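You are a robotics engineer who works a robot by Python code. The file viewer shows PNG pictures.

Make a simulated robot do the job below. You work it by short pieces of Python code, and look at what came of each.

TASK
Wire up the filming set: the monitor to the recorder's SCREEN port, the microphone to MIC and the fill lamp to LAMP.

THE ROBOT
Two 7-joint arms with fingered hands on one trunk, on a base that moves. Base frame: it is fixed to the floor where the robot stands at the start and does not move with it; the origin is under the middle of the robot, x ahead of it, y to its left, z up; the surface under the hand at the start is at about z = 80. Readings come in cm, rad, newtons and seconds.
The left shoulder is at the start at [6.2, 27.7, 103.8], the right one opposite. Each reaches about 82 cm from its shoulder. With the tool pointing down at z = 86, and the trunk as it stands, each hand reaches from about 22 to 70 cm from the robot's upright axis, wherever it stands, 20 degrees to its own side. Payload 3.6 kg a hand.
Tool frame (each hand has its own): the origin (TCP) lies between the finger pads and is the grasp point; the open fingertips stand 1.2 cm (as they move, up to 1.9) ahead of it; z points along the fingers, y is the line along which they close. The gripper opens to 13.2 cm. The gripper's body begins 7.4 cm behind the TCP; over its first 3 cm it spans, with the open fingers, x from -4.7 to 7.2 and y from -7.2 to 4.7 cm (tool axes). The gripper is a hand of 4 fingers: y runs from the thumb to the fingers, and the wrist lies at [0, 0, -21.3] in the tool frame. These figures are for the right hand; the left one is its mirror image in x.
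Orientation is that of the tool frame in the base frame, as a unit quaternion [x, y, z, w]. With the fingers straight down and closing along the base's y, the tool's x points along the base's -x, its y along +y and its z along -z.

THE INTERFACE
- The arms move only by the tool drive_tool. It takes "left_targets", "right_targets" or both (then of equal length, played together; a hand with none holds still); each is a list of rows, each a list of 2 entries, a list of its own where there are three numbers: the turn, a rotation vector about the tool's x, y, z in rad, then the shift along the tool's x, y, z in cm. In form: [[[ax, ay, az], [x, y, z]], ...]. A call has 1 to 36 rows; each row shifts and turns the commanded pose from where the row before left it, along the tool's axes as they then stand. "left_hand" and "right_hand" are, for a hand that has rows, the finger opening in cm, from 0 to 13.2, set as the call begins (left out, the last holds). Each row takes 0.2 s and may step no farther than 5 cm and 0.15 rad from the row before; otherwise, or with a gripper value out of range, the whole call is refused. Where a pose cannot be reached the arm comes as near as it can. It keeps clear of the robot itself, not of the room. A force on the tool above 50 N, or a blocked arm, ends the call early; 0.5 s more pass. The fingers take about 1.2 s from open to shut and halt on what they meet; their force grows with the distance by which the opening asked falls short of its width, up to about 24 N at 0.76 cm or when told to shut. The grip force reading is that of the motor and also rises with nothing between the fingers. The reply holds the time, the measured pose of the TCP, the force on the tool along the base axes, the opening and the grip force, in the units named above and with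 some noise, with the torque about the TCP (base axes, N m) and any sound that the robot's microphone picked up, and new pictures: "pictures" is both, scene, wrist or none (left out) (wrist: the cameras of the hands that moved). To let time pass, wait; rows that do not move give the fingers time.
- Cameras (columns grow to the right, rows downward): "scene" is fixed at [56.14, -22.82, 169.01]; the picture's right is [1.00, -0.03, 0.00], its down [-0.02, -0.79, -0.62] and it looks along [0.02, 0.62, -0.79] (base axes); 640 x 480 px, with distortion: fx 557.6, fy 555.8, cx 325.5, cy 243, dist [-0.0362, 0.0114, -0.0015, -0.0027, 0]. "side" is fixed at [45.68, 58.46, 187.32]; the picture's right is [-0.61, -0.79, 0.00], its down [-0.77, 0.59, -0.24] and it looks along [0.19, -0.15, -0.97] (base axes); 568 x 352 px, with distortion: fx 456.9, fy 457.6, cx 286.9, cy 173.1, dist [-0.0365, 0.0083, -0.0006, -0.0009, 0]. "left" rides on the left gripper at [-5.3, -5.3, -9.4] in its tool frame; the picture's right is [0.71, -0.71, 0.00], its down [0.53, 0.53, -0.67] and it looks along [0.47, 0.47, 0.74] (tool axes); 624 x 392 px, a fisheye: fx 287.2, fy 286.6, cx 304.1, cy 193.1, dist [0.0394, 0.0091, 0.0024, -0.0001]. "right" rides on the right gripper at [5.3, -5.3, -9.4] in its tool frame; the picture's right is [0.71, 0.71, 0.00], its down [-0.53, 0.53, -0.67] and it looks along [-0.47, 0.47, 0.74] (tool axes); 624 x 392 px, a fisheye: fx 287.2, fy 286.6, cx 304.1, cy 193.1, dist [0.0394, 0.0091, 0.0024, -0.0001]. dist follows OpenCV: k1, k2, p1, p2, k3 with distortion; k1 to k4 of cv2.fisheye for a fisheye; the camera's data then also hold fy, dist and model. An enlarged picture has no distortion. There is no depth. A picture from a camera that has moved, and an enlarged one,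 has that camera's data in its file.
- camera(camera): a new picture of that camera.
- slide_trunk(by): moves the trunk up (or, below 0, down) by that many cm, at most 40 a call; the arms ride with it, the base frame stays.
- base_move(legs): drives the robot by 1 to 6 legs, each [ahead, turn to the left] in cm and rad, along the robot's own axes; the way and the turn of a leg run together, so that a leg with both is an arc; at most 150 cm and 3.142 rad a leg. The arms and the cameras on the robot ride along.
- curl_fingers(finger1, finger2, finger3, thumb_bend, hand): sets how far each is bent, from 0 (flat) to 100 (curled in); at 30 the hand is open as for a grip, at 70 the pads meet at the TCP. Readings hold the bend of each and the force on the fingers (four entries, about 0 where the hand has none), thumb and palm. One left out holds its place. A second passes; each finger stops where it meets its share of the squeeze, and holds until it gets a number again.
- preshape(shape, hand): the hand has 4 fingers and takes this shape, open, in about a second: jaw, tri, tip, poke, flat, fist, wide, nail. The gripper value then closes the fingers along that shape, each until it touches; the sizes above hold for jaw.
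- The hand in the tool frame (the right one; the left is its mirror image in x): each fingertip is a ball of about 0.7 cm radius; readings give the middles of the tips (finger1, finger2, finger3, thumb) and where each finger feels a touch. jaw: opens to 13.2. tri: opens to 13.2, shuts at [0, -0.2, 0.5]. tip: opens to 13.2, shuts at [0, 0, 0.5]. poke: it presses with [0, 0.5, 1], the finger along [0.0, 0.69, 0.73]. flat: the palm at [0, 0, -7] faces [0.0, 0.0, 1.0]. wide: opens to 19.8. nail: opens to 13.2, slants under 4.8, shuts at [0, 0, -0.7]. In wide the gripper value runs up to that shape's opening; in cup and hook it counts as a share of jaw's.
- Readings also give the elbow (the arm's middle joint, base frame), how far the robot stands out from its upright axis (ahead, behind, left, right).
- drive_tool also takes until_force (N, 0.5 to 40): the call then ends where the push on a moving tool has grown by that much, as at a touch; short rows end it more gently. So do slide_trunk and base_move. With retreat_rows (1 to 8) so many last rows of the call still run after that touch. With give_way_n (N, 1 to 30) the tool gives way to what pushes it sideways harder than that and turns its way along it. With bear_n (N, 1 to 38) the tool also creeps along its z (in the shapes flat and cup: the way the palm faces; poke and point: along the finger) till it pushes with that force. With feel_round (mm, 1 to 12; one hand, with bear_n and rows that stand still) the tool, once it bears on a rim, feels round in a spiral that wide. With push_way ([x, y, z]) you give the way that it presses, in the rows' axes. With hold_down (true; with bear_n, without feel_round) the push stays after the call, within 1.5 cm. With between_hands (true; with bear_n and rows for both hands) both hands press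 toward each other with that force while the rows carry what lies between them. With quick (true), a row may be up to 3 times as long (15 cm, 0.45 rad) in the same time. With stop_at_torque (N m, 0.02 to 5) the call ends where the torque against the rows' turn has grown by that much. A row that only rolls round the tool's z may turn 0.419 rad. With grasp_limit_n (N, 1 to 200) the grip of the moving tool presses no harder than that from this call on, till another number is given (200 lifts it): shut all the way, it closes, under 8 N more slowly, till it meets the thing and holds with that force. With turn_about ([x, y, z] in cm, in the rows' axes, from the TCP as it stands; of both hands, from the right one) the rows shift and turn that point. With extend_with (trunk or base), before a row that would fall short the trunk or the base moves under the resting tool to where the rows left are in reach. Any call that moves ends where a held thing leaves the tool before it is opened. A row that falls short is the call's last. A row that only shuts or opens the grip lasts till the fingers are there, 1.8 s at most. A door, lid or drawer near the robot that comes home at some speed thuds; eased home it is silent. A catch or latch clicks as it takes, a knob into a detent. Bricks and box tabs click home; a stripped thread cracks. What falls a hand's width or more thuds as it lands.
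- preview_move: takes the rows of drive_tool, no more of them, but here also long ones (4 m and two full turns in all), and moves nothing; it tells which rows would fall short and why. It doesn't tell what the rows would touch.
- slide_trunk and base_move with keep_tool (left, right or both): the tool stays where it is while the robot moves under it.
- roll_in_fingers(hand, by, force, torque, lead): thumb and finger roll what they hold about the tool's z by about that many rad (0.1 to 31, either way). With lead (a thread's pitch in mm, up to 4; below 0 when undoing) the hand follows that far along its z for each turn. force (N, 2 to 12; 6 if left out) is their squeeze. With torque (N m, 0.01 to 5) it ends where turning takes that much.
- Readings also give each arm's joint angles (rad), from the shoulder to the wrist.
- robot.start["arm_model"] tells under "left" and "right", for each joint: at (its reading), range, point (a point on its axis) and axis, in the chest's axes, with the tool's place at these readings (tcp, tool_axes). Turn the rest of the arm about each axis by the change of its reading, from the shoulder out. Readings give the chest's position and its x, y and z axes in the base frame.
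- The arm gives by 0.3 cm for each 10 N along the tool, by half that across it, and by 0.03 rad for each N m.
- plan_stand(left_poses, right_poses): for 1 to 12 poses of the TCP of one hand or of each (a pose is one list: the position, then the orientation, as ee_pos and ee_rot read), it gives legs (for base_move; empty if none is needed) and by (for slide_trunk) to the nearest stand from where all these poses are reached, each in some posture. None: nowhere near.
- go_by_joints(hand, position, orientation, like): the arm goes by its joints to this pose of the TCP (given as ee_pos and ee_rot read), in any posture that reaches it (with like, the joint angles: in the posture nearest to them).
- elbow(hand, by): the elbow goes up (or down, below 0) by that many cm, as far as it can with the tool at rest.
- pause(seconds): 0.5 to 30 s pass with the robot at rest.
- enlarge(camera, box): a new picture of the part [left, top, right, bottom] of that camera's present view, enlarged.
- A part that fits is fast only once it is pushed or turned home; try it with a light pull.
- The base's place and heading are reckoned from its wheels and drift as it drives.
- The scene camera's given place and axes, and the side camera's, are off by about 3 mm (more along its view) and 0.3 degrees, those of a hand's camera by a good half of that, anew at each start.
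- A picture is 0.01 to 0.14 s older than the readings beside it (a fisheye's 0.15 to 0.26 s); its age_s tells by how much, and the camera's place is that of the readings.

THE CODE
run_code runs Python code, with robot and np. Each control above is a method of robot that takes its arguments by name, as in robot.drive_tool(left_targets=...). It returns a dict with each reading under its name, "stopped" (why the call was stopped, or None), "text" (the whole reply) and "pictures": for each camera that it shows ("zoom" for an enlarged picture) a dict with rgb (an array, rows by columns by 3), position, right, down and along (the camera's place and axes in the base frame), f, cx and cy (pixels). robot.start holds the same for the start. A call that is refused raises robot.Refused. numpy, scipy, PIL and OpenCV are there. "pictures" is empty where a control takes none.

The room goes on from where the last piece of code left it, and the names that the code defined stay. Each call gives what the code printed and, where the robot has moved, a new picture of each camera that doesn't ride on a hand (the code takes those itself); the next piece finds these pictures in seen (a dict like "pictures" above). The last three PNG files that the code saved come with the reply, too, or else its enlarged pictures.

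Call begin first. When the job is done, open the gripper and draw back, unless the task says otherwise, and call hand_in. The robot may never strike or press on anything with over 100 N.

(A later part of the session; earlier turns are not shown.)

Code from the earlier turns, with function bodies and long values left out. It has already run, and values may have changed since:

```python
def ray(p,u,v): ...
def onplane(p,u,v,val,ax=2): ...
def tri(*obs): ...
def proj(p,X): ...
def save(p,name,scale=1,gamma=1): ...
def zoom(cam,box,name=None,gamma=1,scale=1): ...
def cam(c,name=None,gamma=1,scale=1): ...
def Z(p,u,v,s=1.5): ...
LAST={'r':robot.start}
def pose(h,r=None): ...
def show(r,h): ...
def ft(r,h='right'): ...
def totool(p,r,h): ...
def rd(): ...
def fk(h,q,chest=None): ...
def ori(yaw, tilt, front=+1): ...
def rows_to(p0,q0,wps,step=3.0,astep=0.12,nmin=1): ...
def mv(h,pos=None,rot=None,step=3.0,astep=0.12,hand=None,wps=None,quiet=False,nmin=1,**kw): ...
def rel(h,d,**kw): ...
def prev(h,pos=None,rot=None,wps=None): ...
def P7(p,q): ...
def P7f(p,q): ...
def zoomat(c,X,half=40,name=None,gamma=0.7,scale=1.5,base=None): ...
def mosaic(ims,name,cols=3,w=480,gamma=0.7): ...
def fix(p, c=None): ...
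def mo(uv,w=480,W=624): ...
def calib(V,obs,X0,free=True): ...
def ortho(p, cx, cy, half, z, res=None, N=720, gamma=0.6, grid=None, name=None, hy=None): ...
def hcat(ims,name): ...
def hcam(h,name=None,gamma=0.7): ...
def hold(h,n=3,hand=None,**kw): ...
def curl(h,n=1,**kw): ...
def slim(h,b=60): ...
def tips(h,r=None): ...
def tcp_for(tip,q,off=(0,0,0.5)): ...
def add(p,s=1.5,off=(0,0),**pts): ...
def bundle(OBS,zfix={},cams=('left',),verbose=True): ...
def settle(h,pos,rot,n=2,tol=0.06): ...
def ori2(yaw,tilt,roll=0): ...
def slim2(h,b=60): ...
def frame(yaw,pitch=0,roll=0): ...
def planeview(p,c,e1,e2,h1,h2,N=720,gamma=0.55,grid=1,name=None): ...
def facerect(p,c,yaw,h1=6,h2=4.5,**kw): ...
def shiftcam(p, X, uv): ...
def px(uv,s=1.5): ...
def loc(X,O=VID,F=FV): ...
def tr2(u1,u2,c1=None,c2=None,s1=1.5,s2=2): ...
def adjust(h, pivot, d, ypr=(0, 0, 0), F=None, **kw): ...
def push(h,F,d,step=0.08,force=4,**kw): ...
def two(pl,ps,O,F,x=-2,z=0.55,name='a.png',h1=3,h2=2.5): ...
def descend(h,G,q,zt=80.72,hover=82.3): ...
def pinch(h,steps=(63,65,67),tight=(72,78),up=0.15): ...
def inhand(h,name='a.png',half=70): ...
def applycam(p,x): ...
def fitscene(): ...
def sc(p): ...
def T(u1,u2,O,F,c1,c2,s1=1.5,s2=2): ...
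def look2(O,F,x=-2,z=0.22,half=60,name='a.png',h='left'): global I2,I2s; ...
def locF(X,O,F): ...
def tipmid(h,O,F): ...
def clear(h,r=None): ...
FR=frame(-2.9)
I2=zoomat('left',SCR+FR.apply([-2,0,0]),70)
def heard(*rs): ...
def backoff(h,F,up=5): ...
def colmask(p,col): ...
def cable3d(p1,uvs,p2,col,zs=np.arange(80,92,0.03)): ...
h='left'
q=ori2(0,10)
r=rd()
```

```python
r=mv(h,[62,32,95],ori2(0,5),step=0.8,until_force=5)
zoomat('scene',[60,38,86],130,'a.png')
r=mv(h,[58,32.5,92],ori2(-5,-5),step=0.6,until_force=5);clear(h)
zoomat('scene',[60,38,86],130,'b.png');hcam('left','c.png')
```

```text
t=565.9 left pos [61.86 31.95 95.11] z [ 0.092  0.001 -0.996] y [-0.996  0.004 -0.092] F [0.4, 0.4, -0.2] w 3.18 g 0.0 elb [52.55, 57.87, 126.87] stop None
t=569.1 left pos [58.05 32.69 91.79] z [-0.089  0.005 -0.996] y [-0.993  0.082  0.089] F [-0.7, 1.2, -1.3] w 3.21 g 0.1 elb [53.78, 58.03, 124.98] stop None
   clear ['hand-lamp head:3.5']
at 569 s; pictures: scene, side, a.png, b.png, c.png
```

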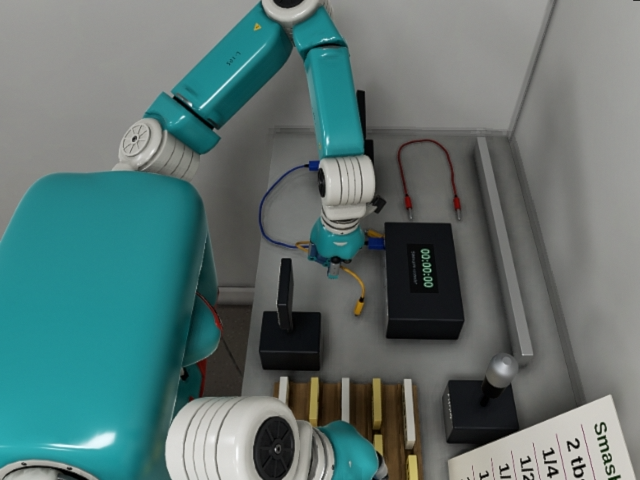

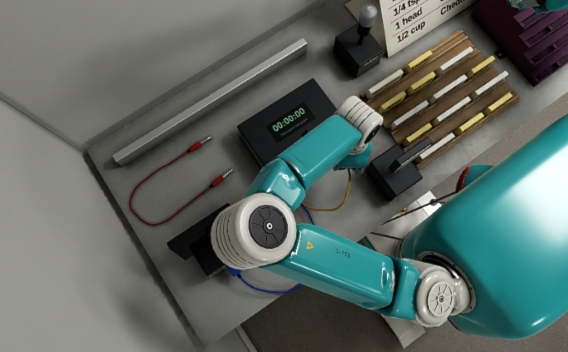

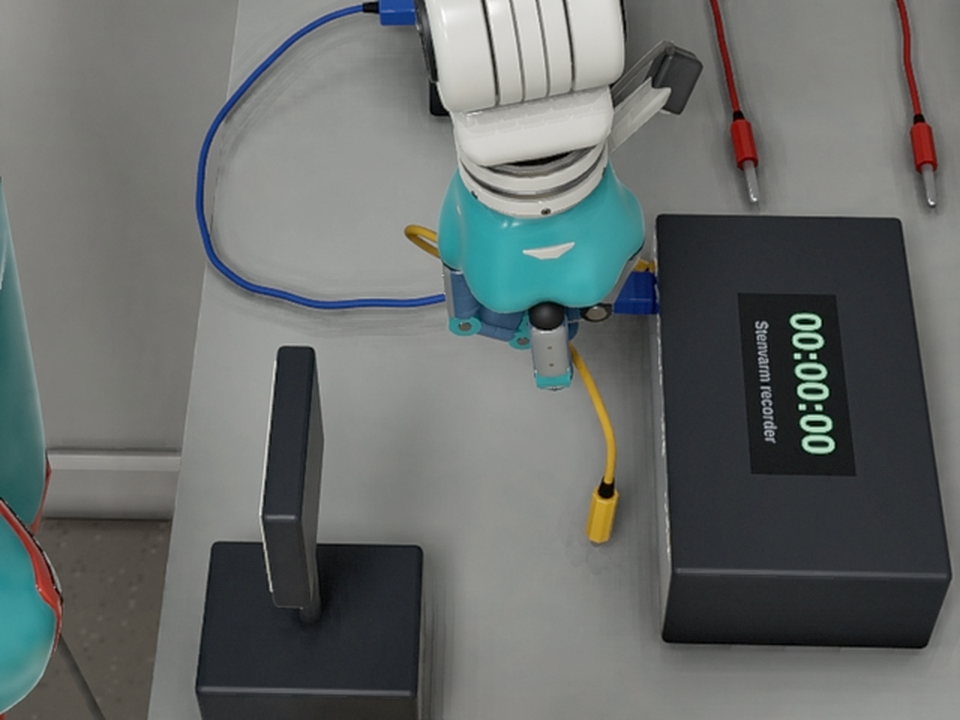

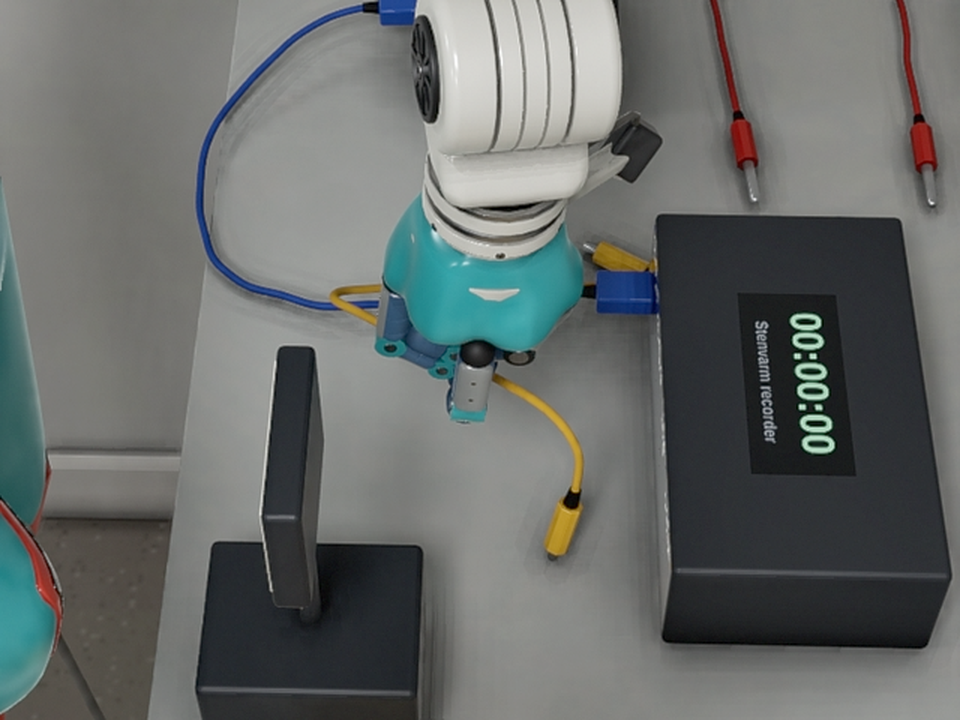

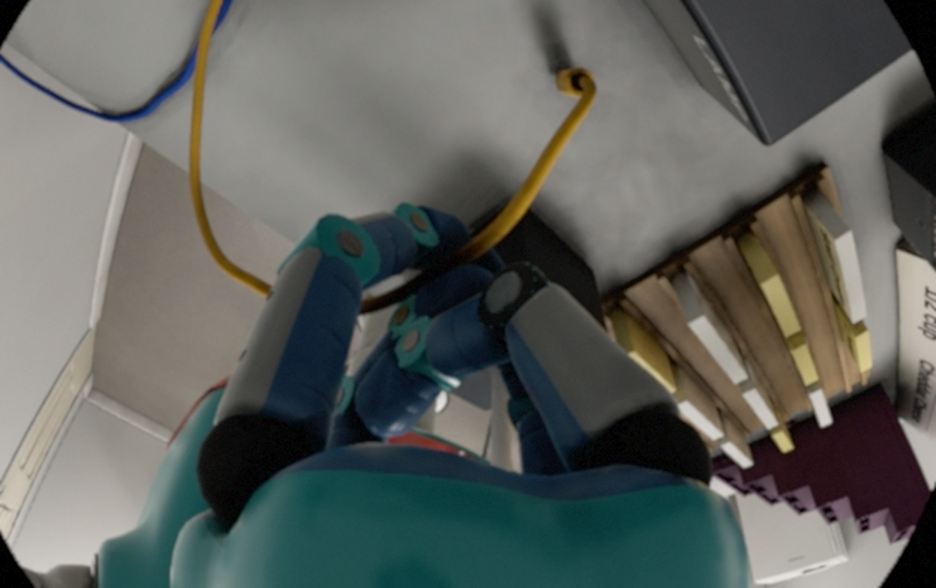

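```python
r=mv(h,[53.5,35,89.5],ori2(-10,-10),step=0.6,until_force=5);clear(h)
zoomat('scene',[58,36,84],110,'a.png')
r=mv(h,[51.5,35.5,85],ori2(-10,-14),step=0.6,until_force=5);clear(h)
zoomat('scene',[58,36,84],110,'b.png');hcam('left','c.png')
```

```text
t=571.8 left pos [53.63 34.91 89.65] z [-0.177  0.031 -0.984] y [-0.969  0.168  0.18 ] F [0.6, 0.8, 0.5] w 3.18 g 0.0 elb [53.57, 59.59, 123.99] stop None
   clear ['hand-lamp head:2.7']
t=574.4 left pos [51.26 35.47 85.01] z [-0.235  0.042 -0.971] y [-0.957  0.168  0.238] F [0.2, 0.3, 0.3] w 3.2 g 0.0 elb [55.18, 59.05, 121.47] stop None
   clear ['fore-lamp head:4.8', 'wrist-lamp head:3.2', 'hand-lamp head:2.7']
at 575 s; pictures: scene, side, a.png, b.png, c.png
```

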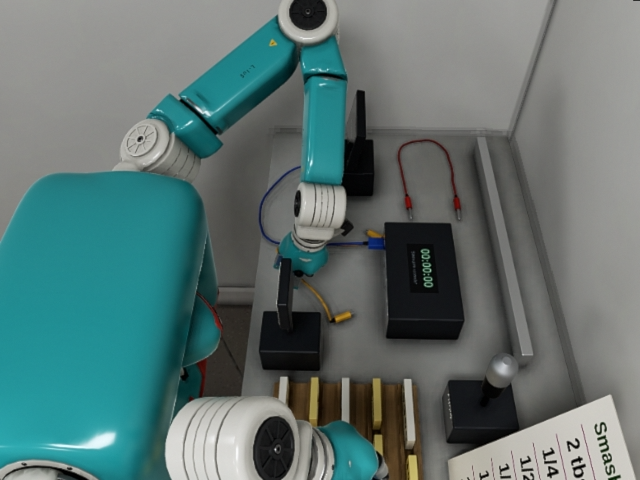

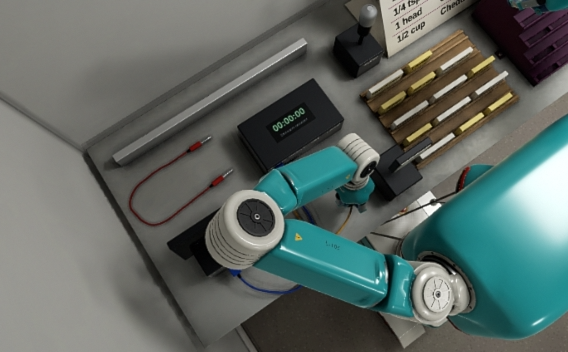

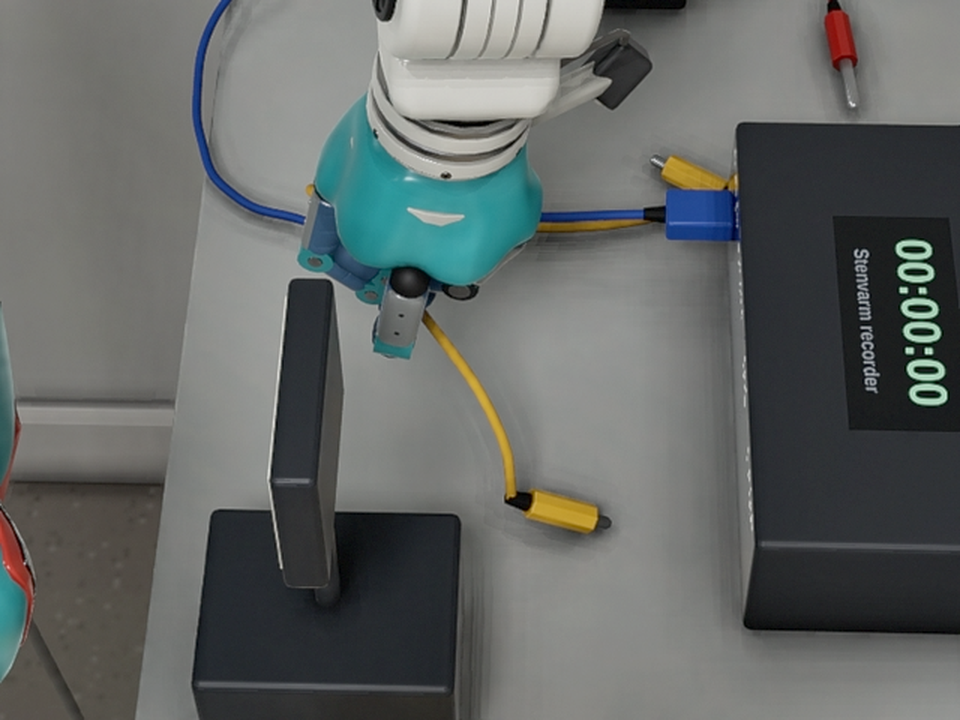

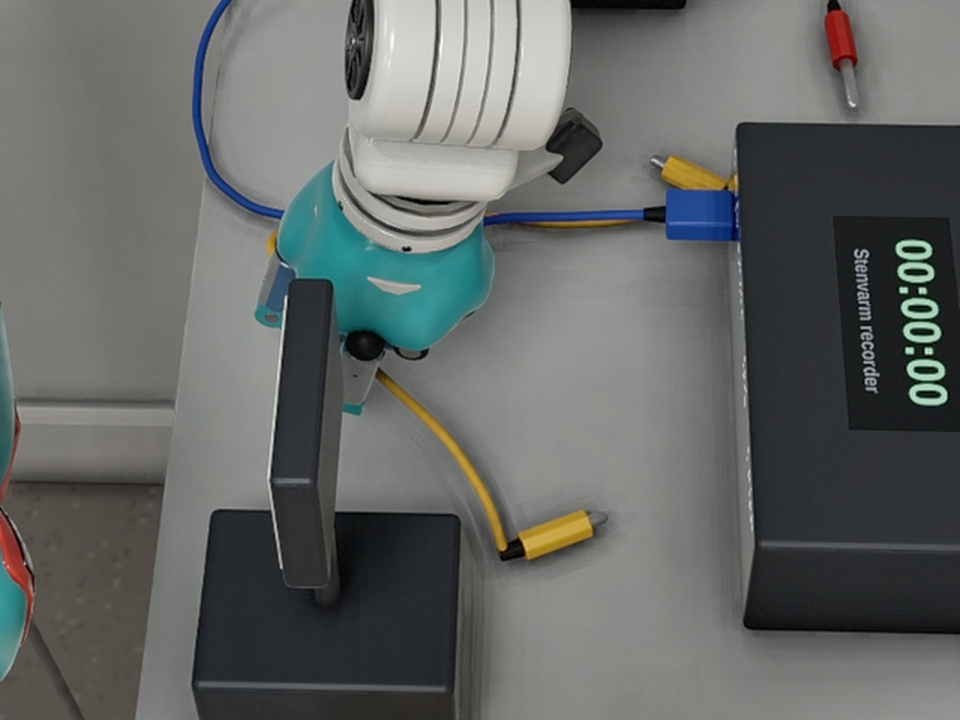

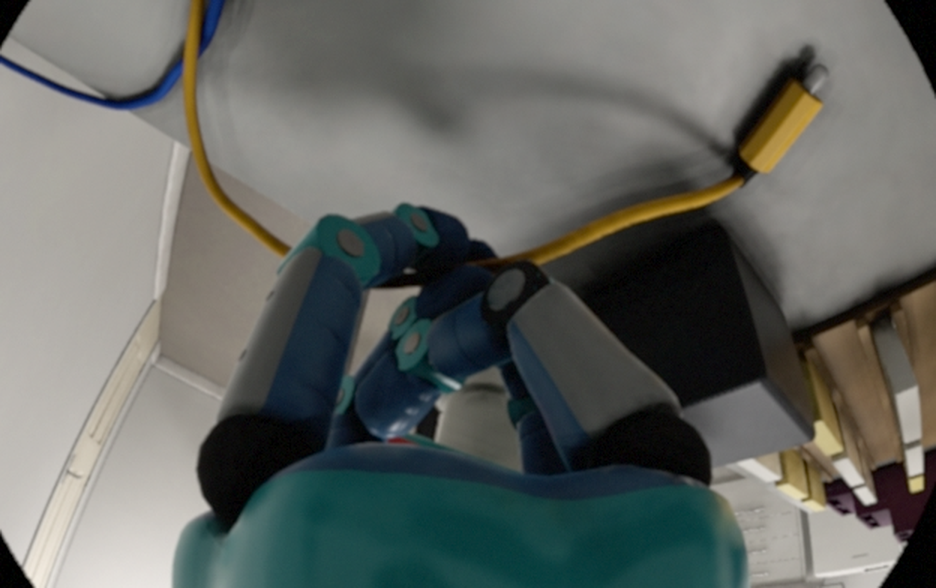

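```python
r=mv(h,[51.8,38.3,84.5],ori2(-15,-14),step=0.4,until_force=5);clear(h)
zoomat('scene',[58,36,84],110,'b.png');hcam('left','c.png')
```

```text
t=576.5 left pos [51.87 38.22 84.38] z [-0.237  0.061 -0.97 ] y [-0.936  0.254  0.245] F [0.8, 0.4, 0.3] w 3.2 g 0.2 elb [54.06, 61.38, 120.93] stop None
   clear ['wrist-lamp head:5.2', 'hand-lamp head:5.4']
at 577 s; pictures: scene, side, b.png, c.png
```

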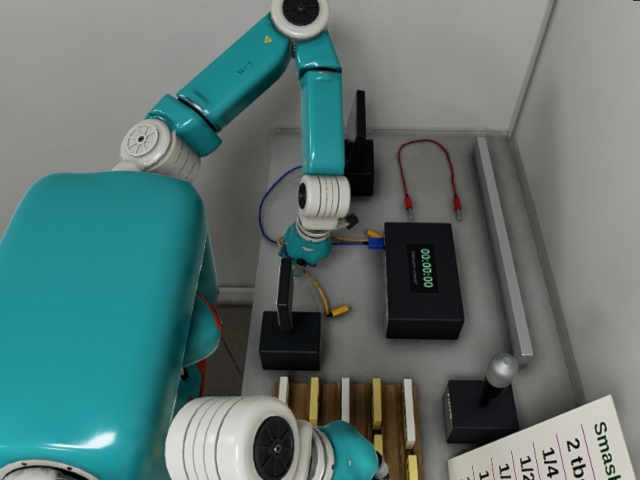

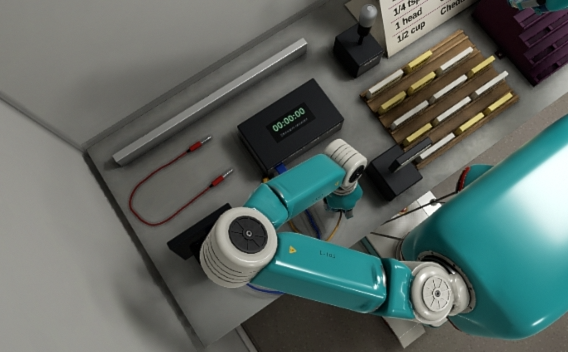

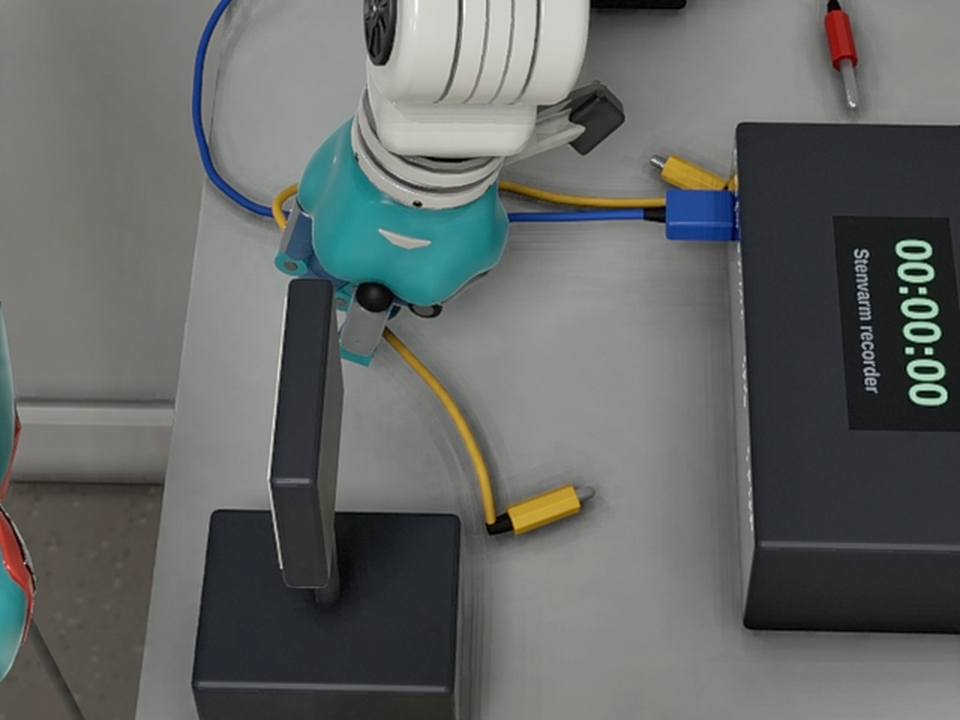

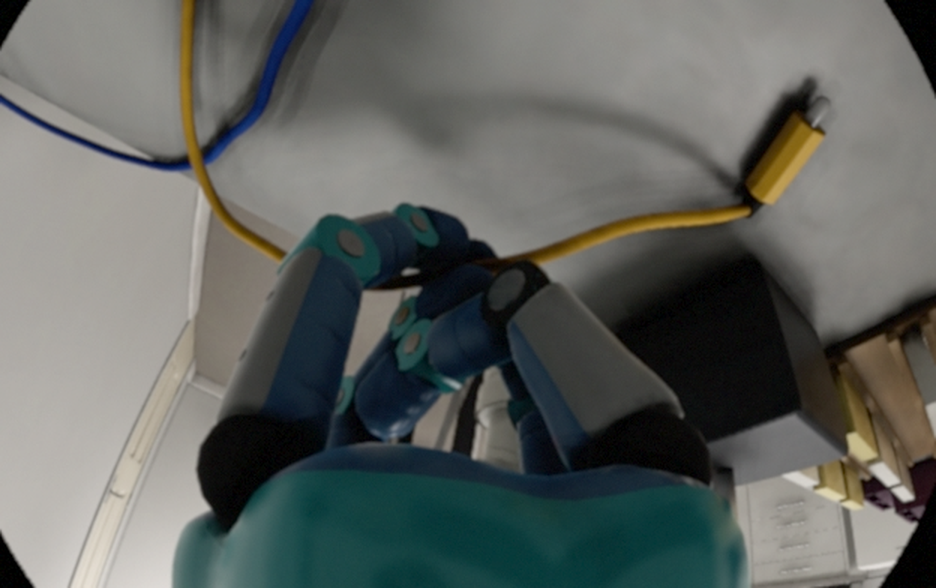

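```python
r=mv(h,[53,42.8,85.5],ori2(-25,-10),step=0.4,until_force=5);clear(h)
zoomat('scene',[58,36,84],110,'b.png');hcam('left','c.png')
```

```text
t=579.5 left pos [53.02 42.84 85.62] z [-0.155  0.071 -0.985] y [-0.895  0.413  0.17 ] F [0.0, 0.2, -0.2] w 3.2 g 0.1 elb [49.51, 65.23, 121.38] stop None
   clear []
at 580 s; pictures: scene, side, b.png, c.png
```

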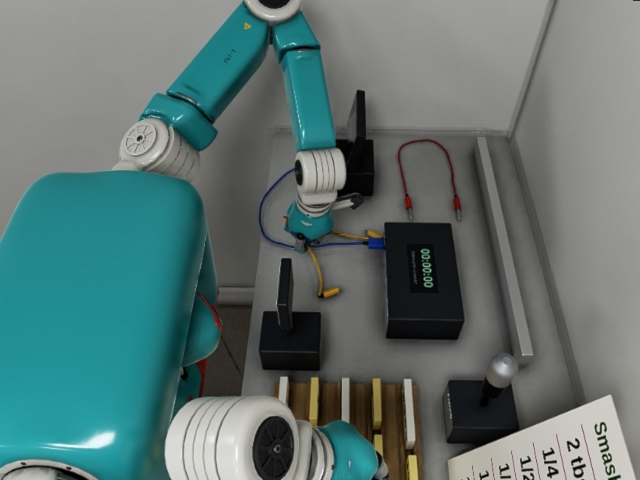

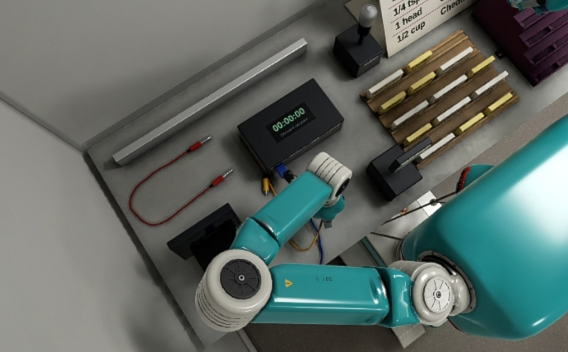

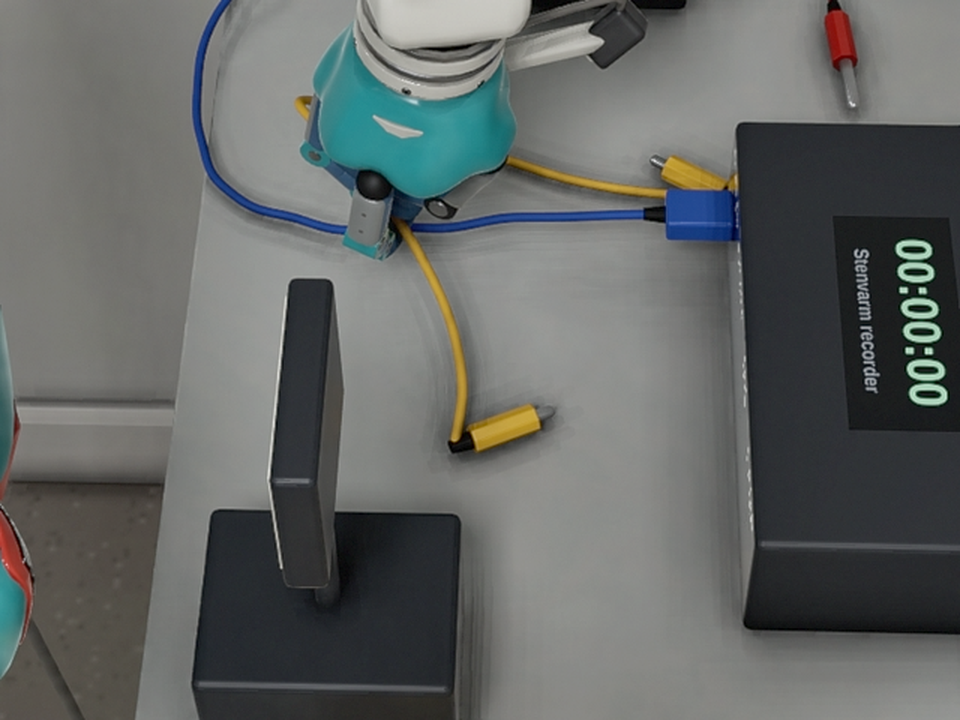

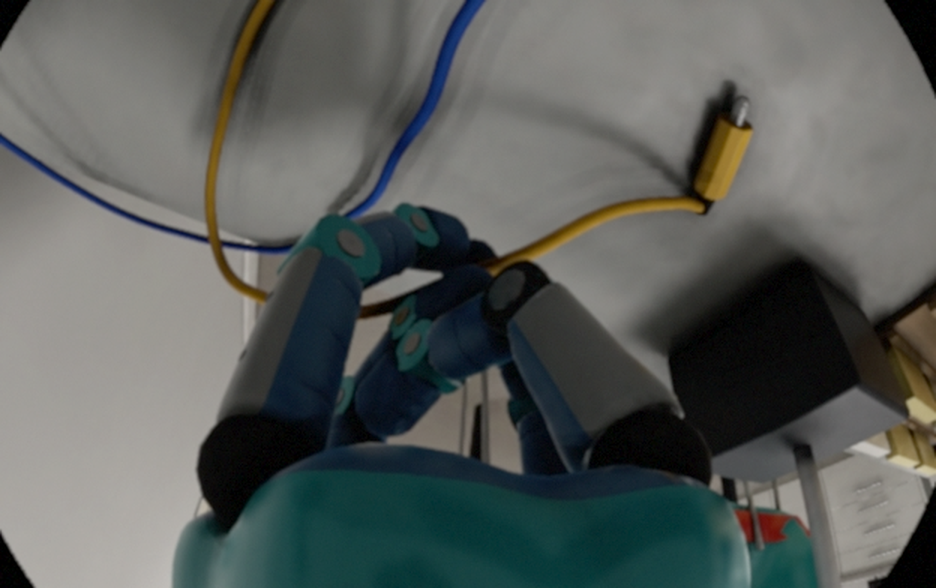

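```python
r=mv(h,[53.5,42,83.5],ori2(-25,-10),step=0.4,until_force=3)
r=curl(h,2,finger1=55,finger3=55)
r=rel(h,[0,0,8],step=0.8,until_force=4)
q=ori2(20,3)
prev(h,wps=[([58,36,92],q),([58.3,34,88],q),([58.3,34,81.3],q),([58.3,34,85],q),([63.5,28.4,84.5],ori2(-3,3)),([66,28.2,84.5],ori2(-3,3))])
r=mv(h,[58,35.5,90],q,step=1.0,until_force=4);clear(h)
IY=hcam('left','a.png');IS=sc(zoomat('scene',[58,36,82],90,'b.png'))
ortho(IY,58.5,34,5,80.6,name='c.png')
```

```text
t=581.3 left pos [53.52 42.02 83.34] z [-0.156  0.076 -0.985] y [-0.89   0.421  0.174] F [-0.2, 0.1, 0.3] w 3.2 g 0.1 elb [51.31, 64.03, 120.41] stop None
t=587.7 left pos [53.61 42.1  91.39] z [-0.155  0.074 -0.985] y [-0.89   0.421  0.172] F [-0.8, 0.2, -0.3] w 4.26 g 0.0 elb [47.39, 65.51, 123.5] stop None
every row is in reach
left fingertips at the last pose, as now bent (base frame): [[66.1, 31.2, 84.0], [66.4, 28.1, 86.7], [65.7, 25.0, 84.0], [63.4, 28.3, 88.2]]
t=591.4 left pos [58.09 35.46 90.2 ] z [ 0.045  0.019 -0.999] y [-0.94  -0.338 -0.049] F [-0.3, 0.5, -0.5] w 4.32 g 0.1 elb [52.02, 60.0, 125.54] stop None
   clear ['hand-lamp head:4.4']
at 591 s; pictures: scene, side, a.png, b.png, c.png
```

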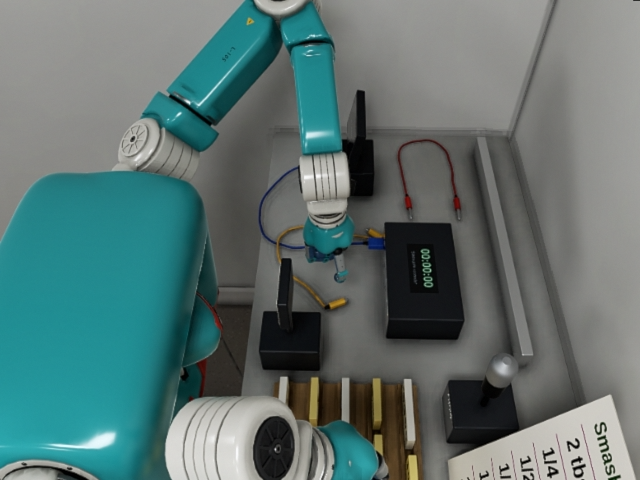

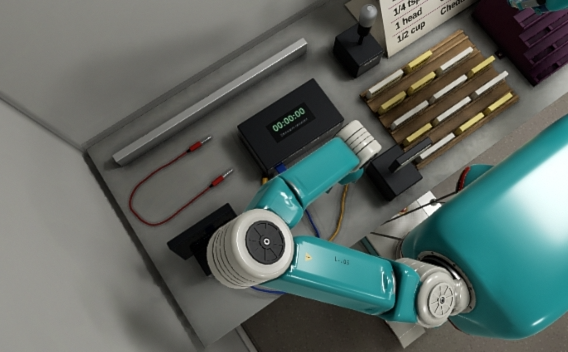

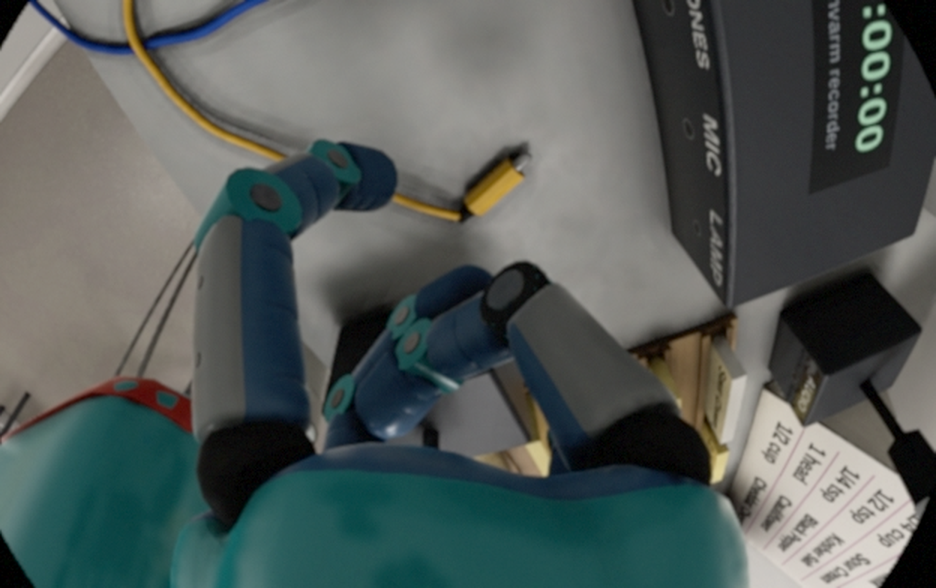

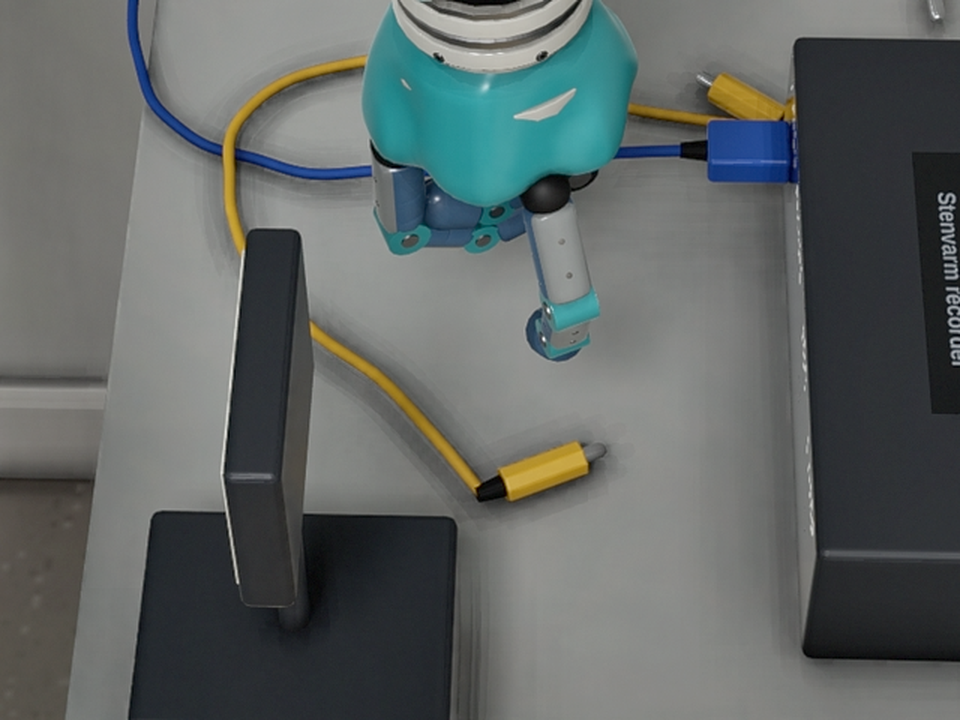

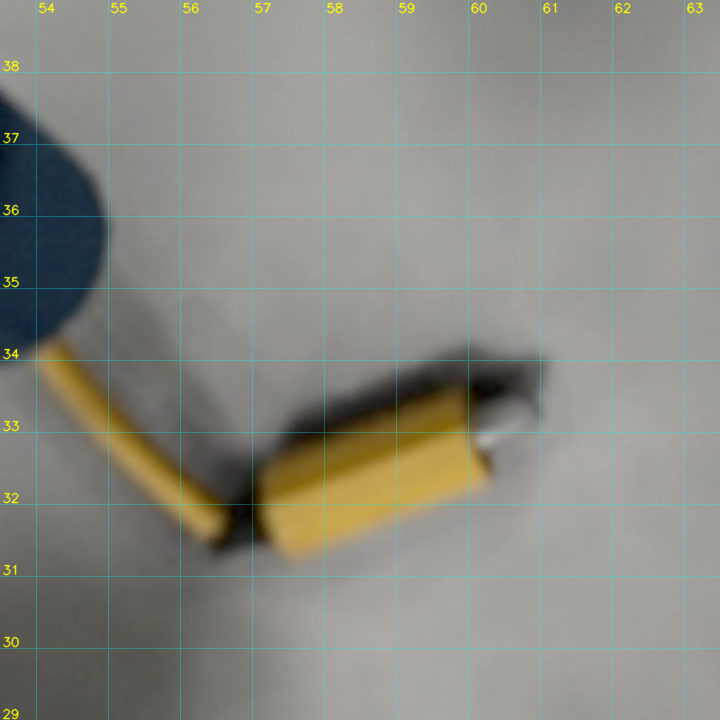

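```python
print('lamp corner',onplane(IS,456/1.5,517/1.5,86.7),onplane(IS,153/1.5,513/1.5,86.7))
r=curl(h,1,finger1=62,finger3=62)
q=ori2(23,3)
settle(h,tcp_for([58.5,32.4,85],q),q);clear(h)
IY=zoomat('left',[58.7,32.5,80.6],70);IS=sc(zoomat('scene',[58.7,32.5,80.6],53))
O=np.array([58.7,32.5,80.6]);two(IY,IS,O,frame(23),x=0,z=0,name='a.png')
hcam('left','b.png')
```

```text
lamp corner [55.977 26.872 86.7  ] [46.237 27.355 86.7  ]
t=595.0 left pos [58.56 32.44 85.51] z [ 0.049  0.016 -0.999] y [-0.919 -0.392 -0.051] F [-0.3, -0.2, 0.3] w 3.84 g 0.1 elb [56.22, 55.62, 123.54] stop None
   clear ['fore-lamp head:4.5', 'wrist-lamp head:2.9', 'hand-lamp head:2.3']
at 595 s; pictures: scene, side, a.png, b.png
```

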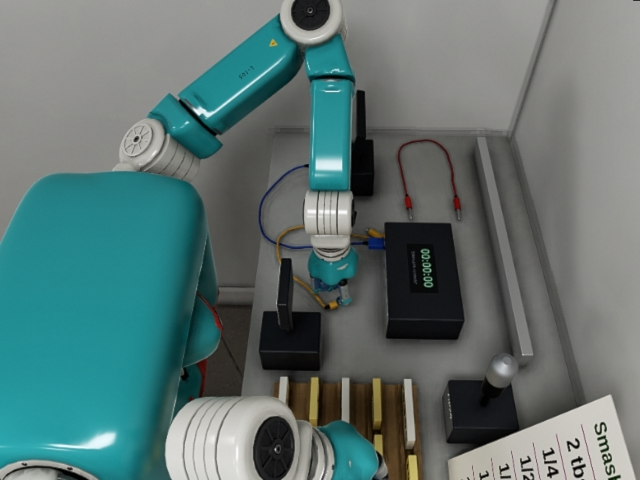

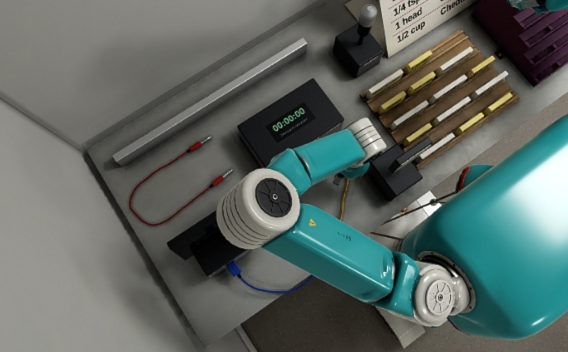

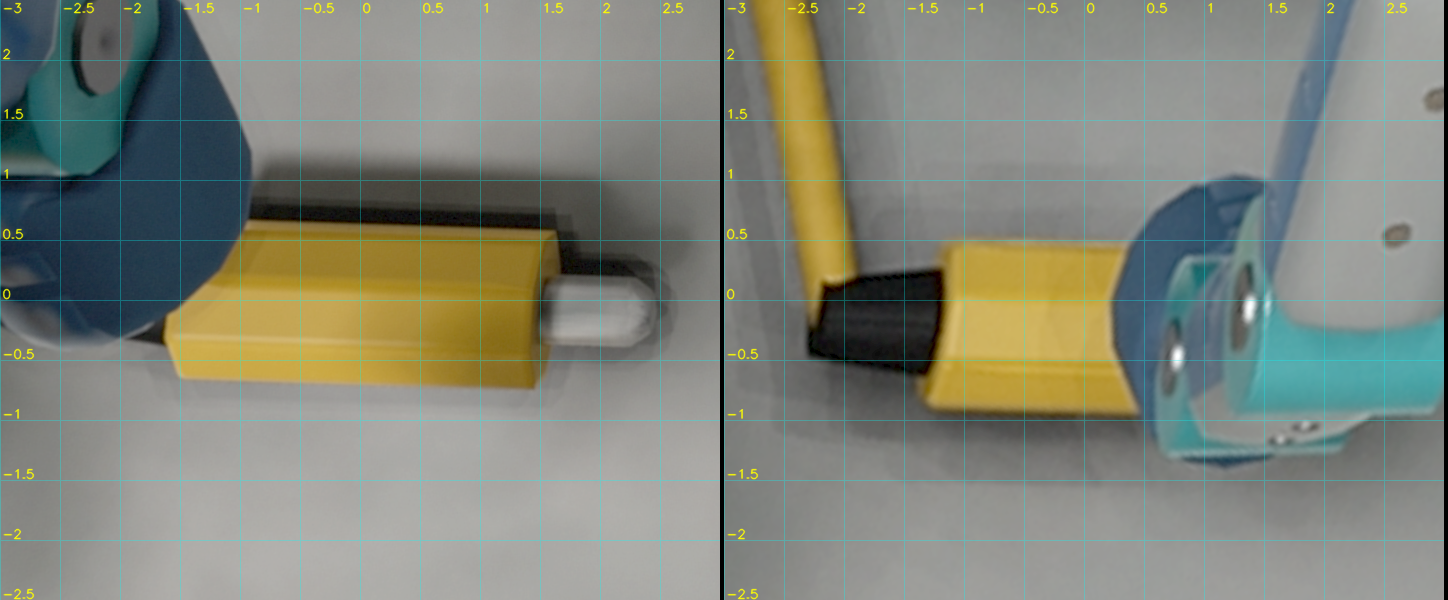

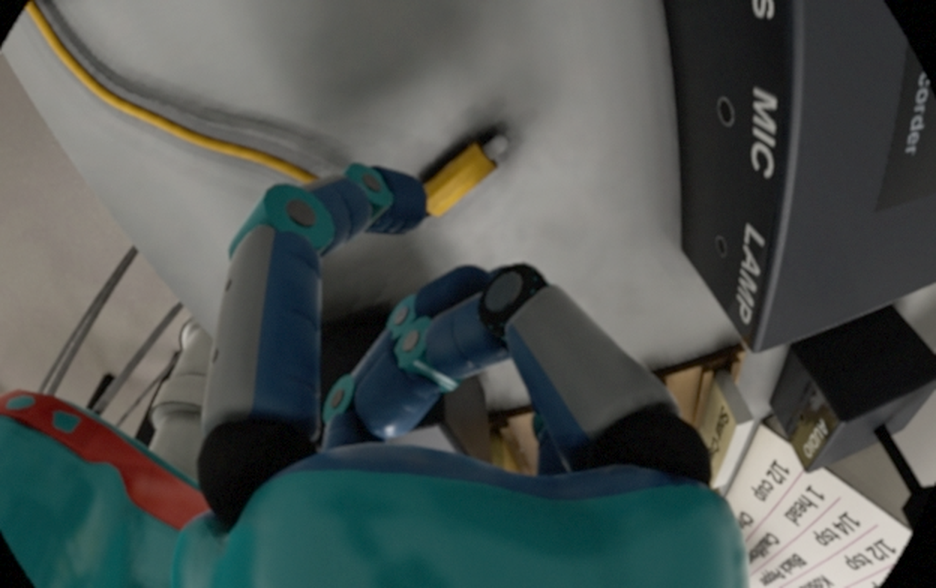

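```python
F=frame(21.5);G=(O+F.apply([-0.15,-0.06,0]))[:2];q=ori2(21.5,3)
r=curl(h,1,finger1=63,finger3=63)
descend(h,G,q)
pinch(h,steps=(65,67,69,70),tight=(73,78),up=0.12)
show(LAST['r'],h)
inhand(h,'a.png');zoomat('scene',[58.7,32.5,82],53,'b.png')
```

```text
t=599.9 left pos [58.55 32.26 82.91] z [ 0.044  0.026 -0.999] y [-0.93  -0.365 -0.05 ] F [-1.4, -0.1, 0.0] w 3.75 g 0.0 elb [57.15, 54.91, 121.71] stop None
t=603.0 left pos [58.63 32.6  81.32] z [ 0.051  0.018 -0.999] y [-0.929 -0.365 -0.054] F [0.6, 1.1, 2.7] w 3.76 g 1.6 elb [58.27, 54.79, 120.99] stop stopped in row 12 (left hand): the force on the tool changed by as much as was asked; the commanded pose now lies on the row's line, as far along as the tool got
t=603.5 left pos [58.63 32.59 81.34] z [ 0.051  0.018 -0.999] y [-0.929 -0.365 -0.054] F [0.4, -0.2, 2.8] w 3.77 g 0.7 elb [58.27, 54.79, 120.99] stop None
[[58.016 34.336 80.85 ]
 [59.339 30.934 80.885]]
fingers [[-1.85, -0.04, 0.49], [0.0, -0.62, -2.08], [1.8, -0.03, 0.46], [-0.06, 2.39, -3.85]] [63.0, 87.0, 63.0, 100.0] 3.77 [2.4, 0.0, 0.0, 0.0, 0.1, 0.1] 0.7
65 [-1.58, 0.04, 0.54] [1.53, 0.04, 0.49] [0.0, 0.0, 0.1, 0.0, 0.0, 0.0] [0.1, 1.2, 1.0]
67 [-1.22, 0.02, 0.55] [1.25, 0.01, 0.52] [1.4, 0.0, 1.4, 0.0, 0.1, 0.0] [-0.3, -0.7, 0.2]
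69 [-1.08, 0.0, 0.69] [1.12, 0.0, 0.66] [4.1, 0.1, 3.5, 0.1, 0.0, 0.0] [-0.6, 0.5, 3.7]
70 [-1.08, 0.0, 0.69] [1.12, 0.0, 0.66] [5.1, 0.0, 5.0, 0.0, 0.0, 0.1] [0.0, -1.0, 2.0]
[-1.08, 0.0, 0.69] [1.12, 0.0, 0.66] [4.0, 0.0, 4.1, 0.0, 0.0, 0.0] [-0.2, -1.1, -0.1]
fingers [[-1.09, -0.03, 0.59], [0.06, -0.64, -2.13], [0.97, -0.02, 0.6], [-0.07, 2.31, -3.86]] [67.0, 86.0, 67.0, 100.0] 3.62 [6.1, 0.0, 6.3, 0.0, 0.0, 0.0] 6.3
t=614.7 left pos [58.59 32.46 83.35] z [ 0.05   0.017 -0.999] y [-0.929 -0.365 -0.053] F [0.0, 0.0, -0.3] w 3.62 g 6.3 elb [57.08, 55.49, 122.24] stop None
at 615 s; pictures: scene, side, a.png, b.png
```

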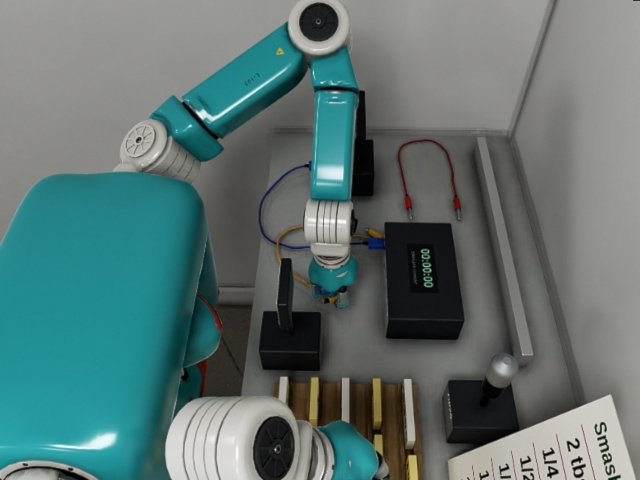

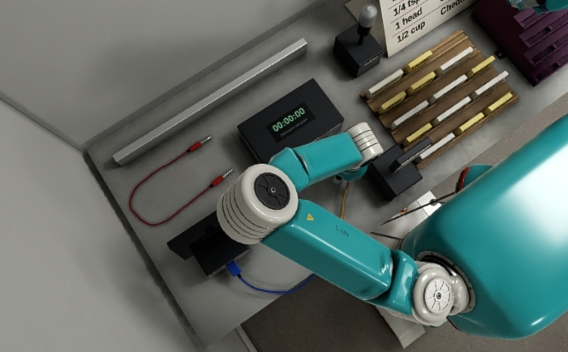

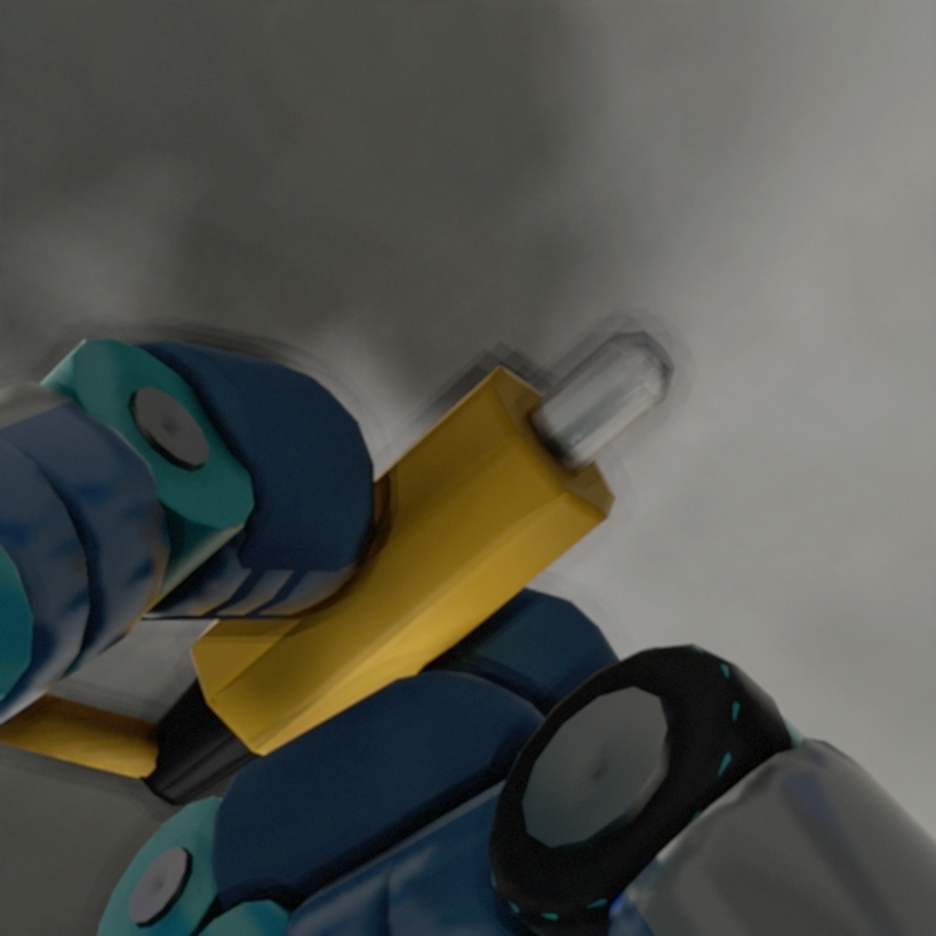

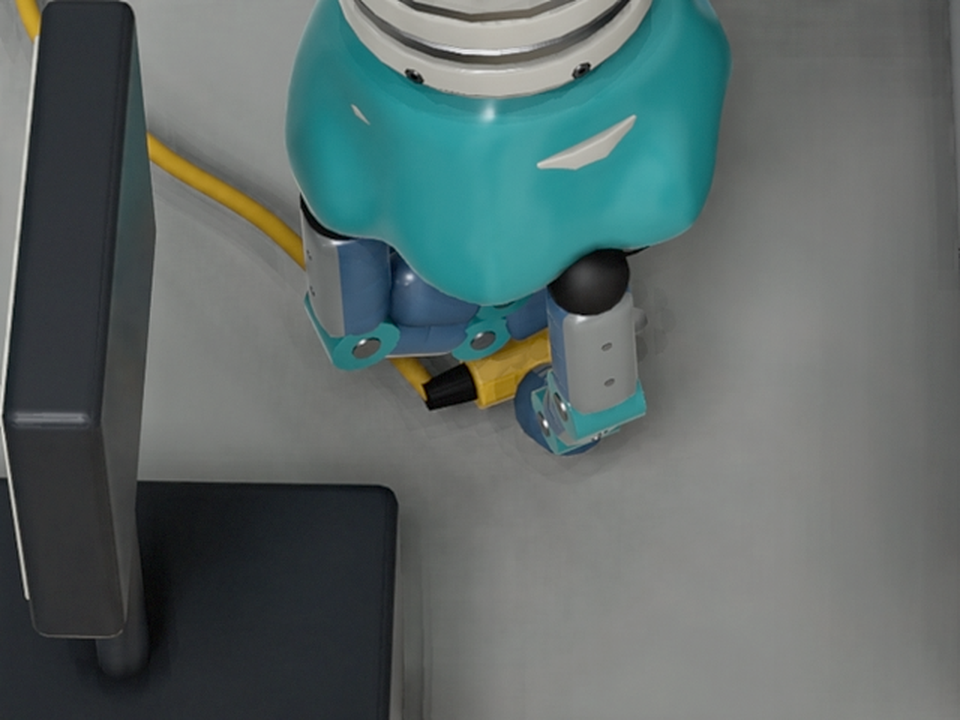

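```python
print(FR.as_euler('ZYX',degrees=True))
LP=np.array([67.55,28.14,83.76]);q=ori2(-2.9,3)
r=mv(h,tcp_for(LP+FR.apply([-5,2,0.3]),q),q,step=0.5,astep=0.04,until_force=4)
settle(h,tcp_for(LP+FR.apply([-3.9,0,0.25]),q),q);ft(LAST['r'],h);clear(h)
look2(LP,FR,x=-2,z=0,name='a.png')
save(I2,'b.png',1.3,0.55)
facerect(I2,LP,-2.9) if False else None
```

```text
[-2.9  0.   0. ]
t=617.3 left pos [62.73 30.54 84.63] z [ 0.051 -0.004 -0.999] y [-0.998  0.041 -0.051] F [0.0, -0.1, 0.1] w 3.64 g 6.6 elb [57.49, 54.39, 122.29] stop None
t=619.6 left pos [63.7  28.35 84.53] z [ 0.055 -0.    -0.998] y [-0.997  0.052 -0.055] F [-0.3, -0.4, 0.9] w 3.63 g 6.2 elb [58.75, 52.46, 121.77] stop None
fingers [[-1.09, -0.03, 0.59], [0.06, -0.63, -2.1], [0.97, -0.02, 0.6], [-0.07, 2.31, -3.86]] [67.0, 86.0, 67.0, 100.0] 3.63 [6.2, 0.0, 6.2, 0.0, 0.0, 0.0] 6.2
   clear ['wrist-lamp head:5.6', 'hand-lamp head:6.0']
at 620 s; pictures: scene, side, a.png, b.png
```

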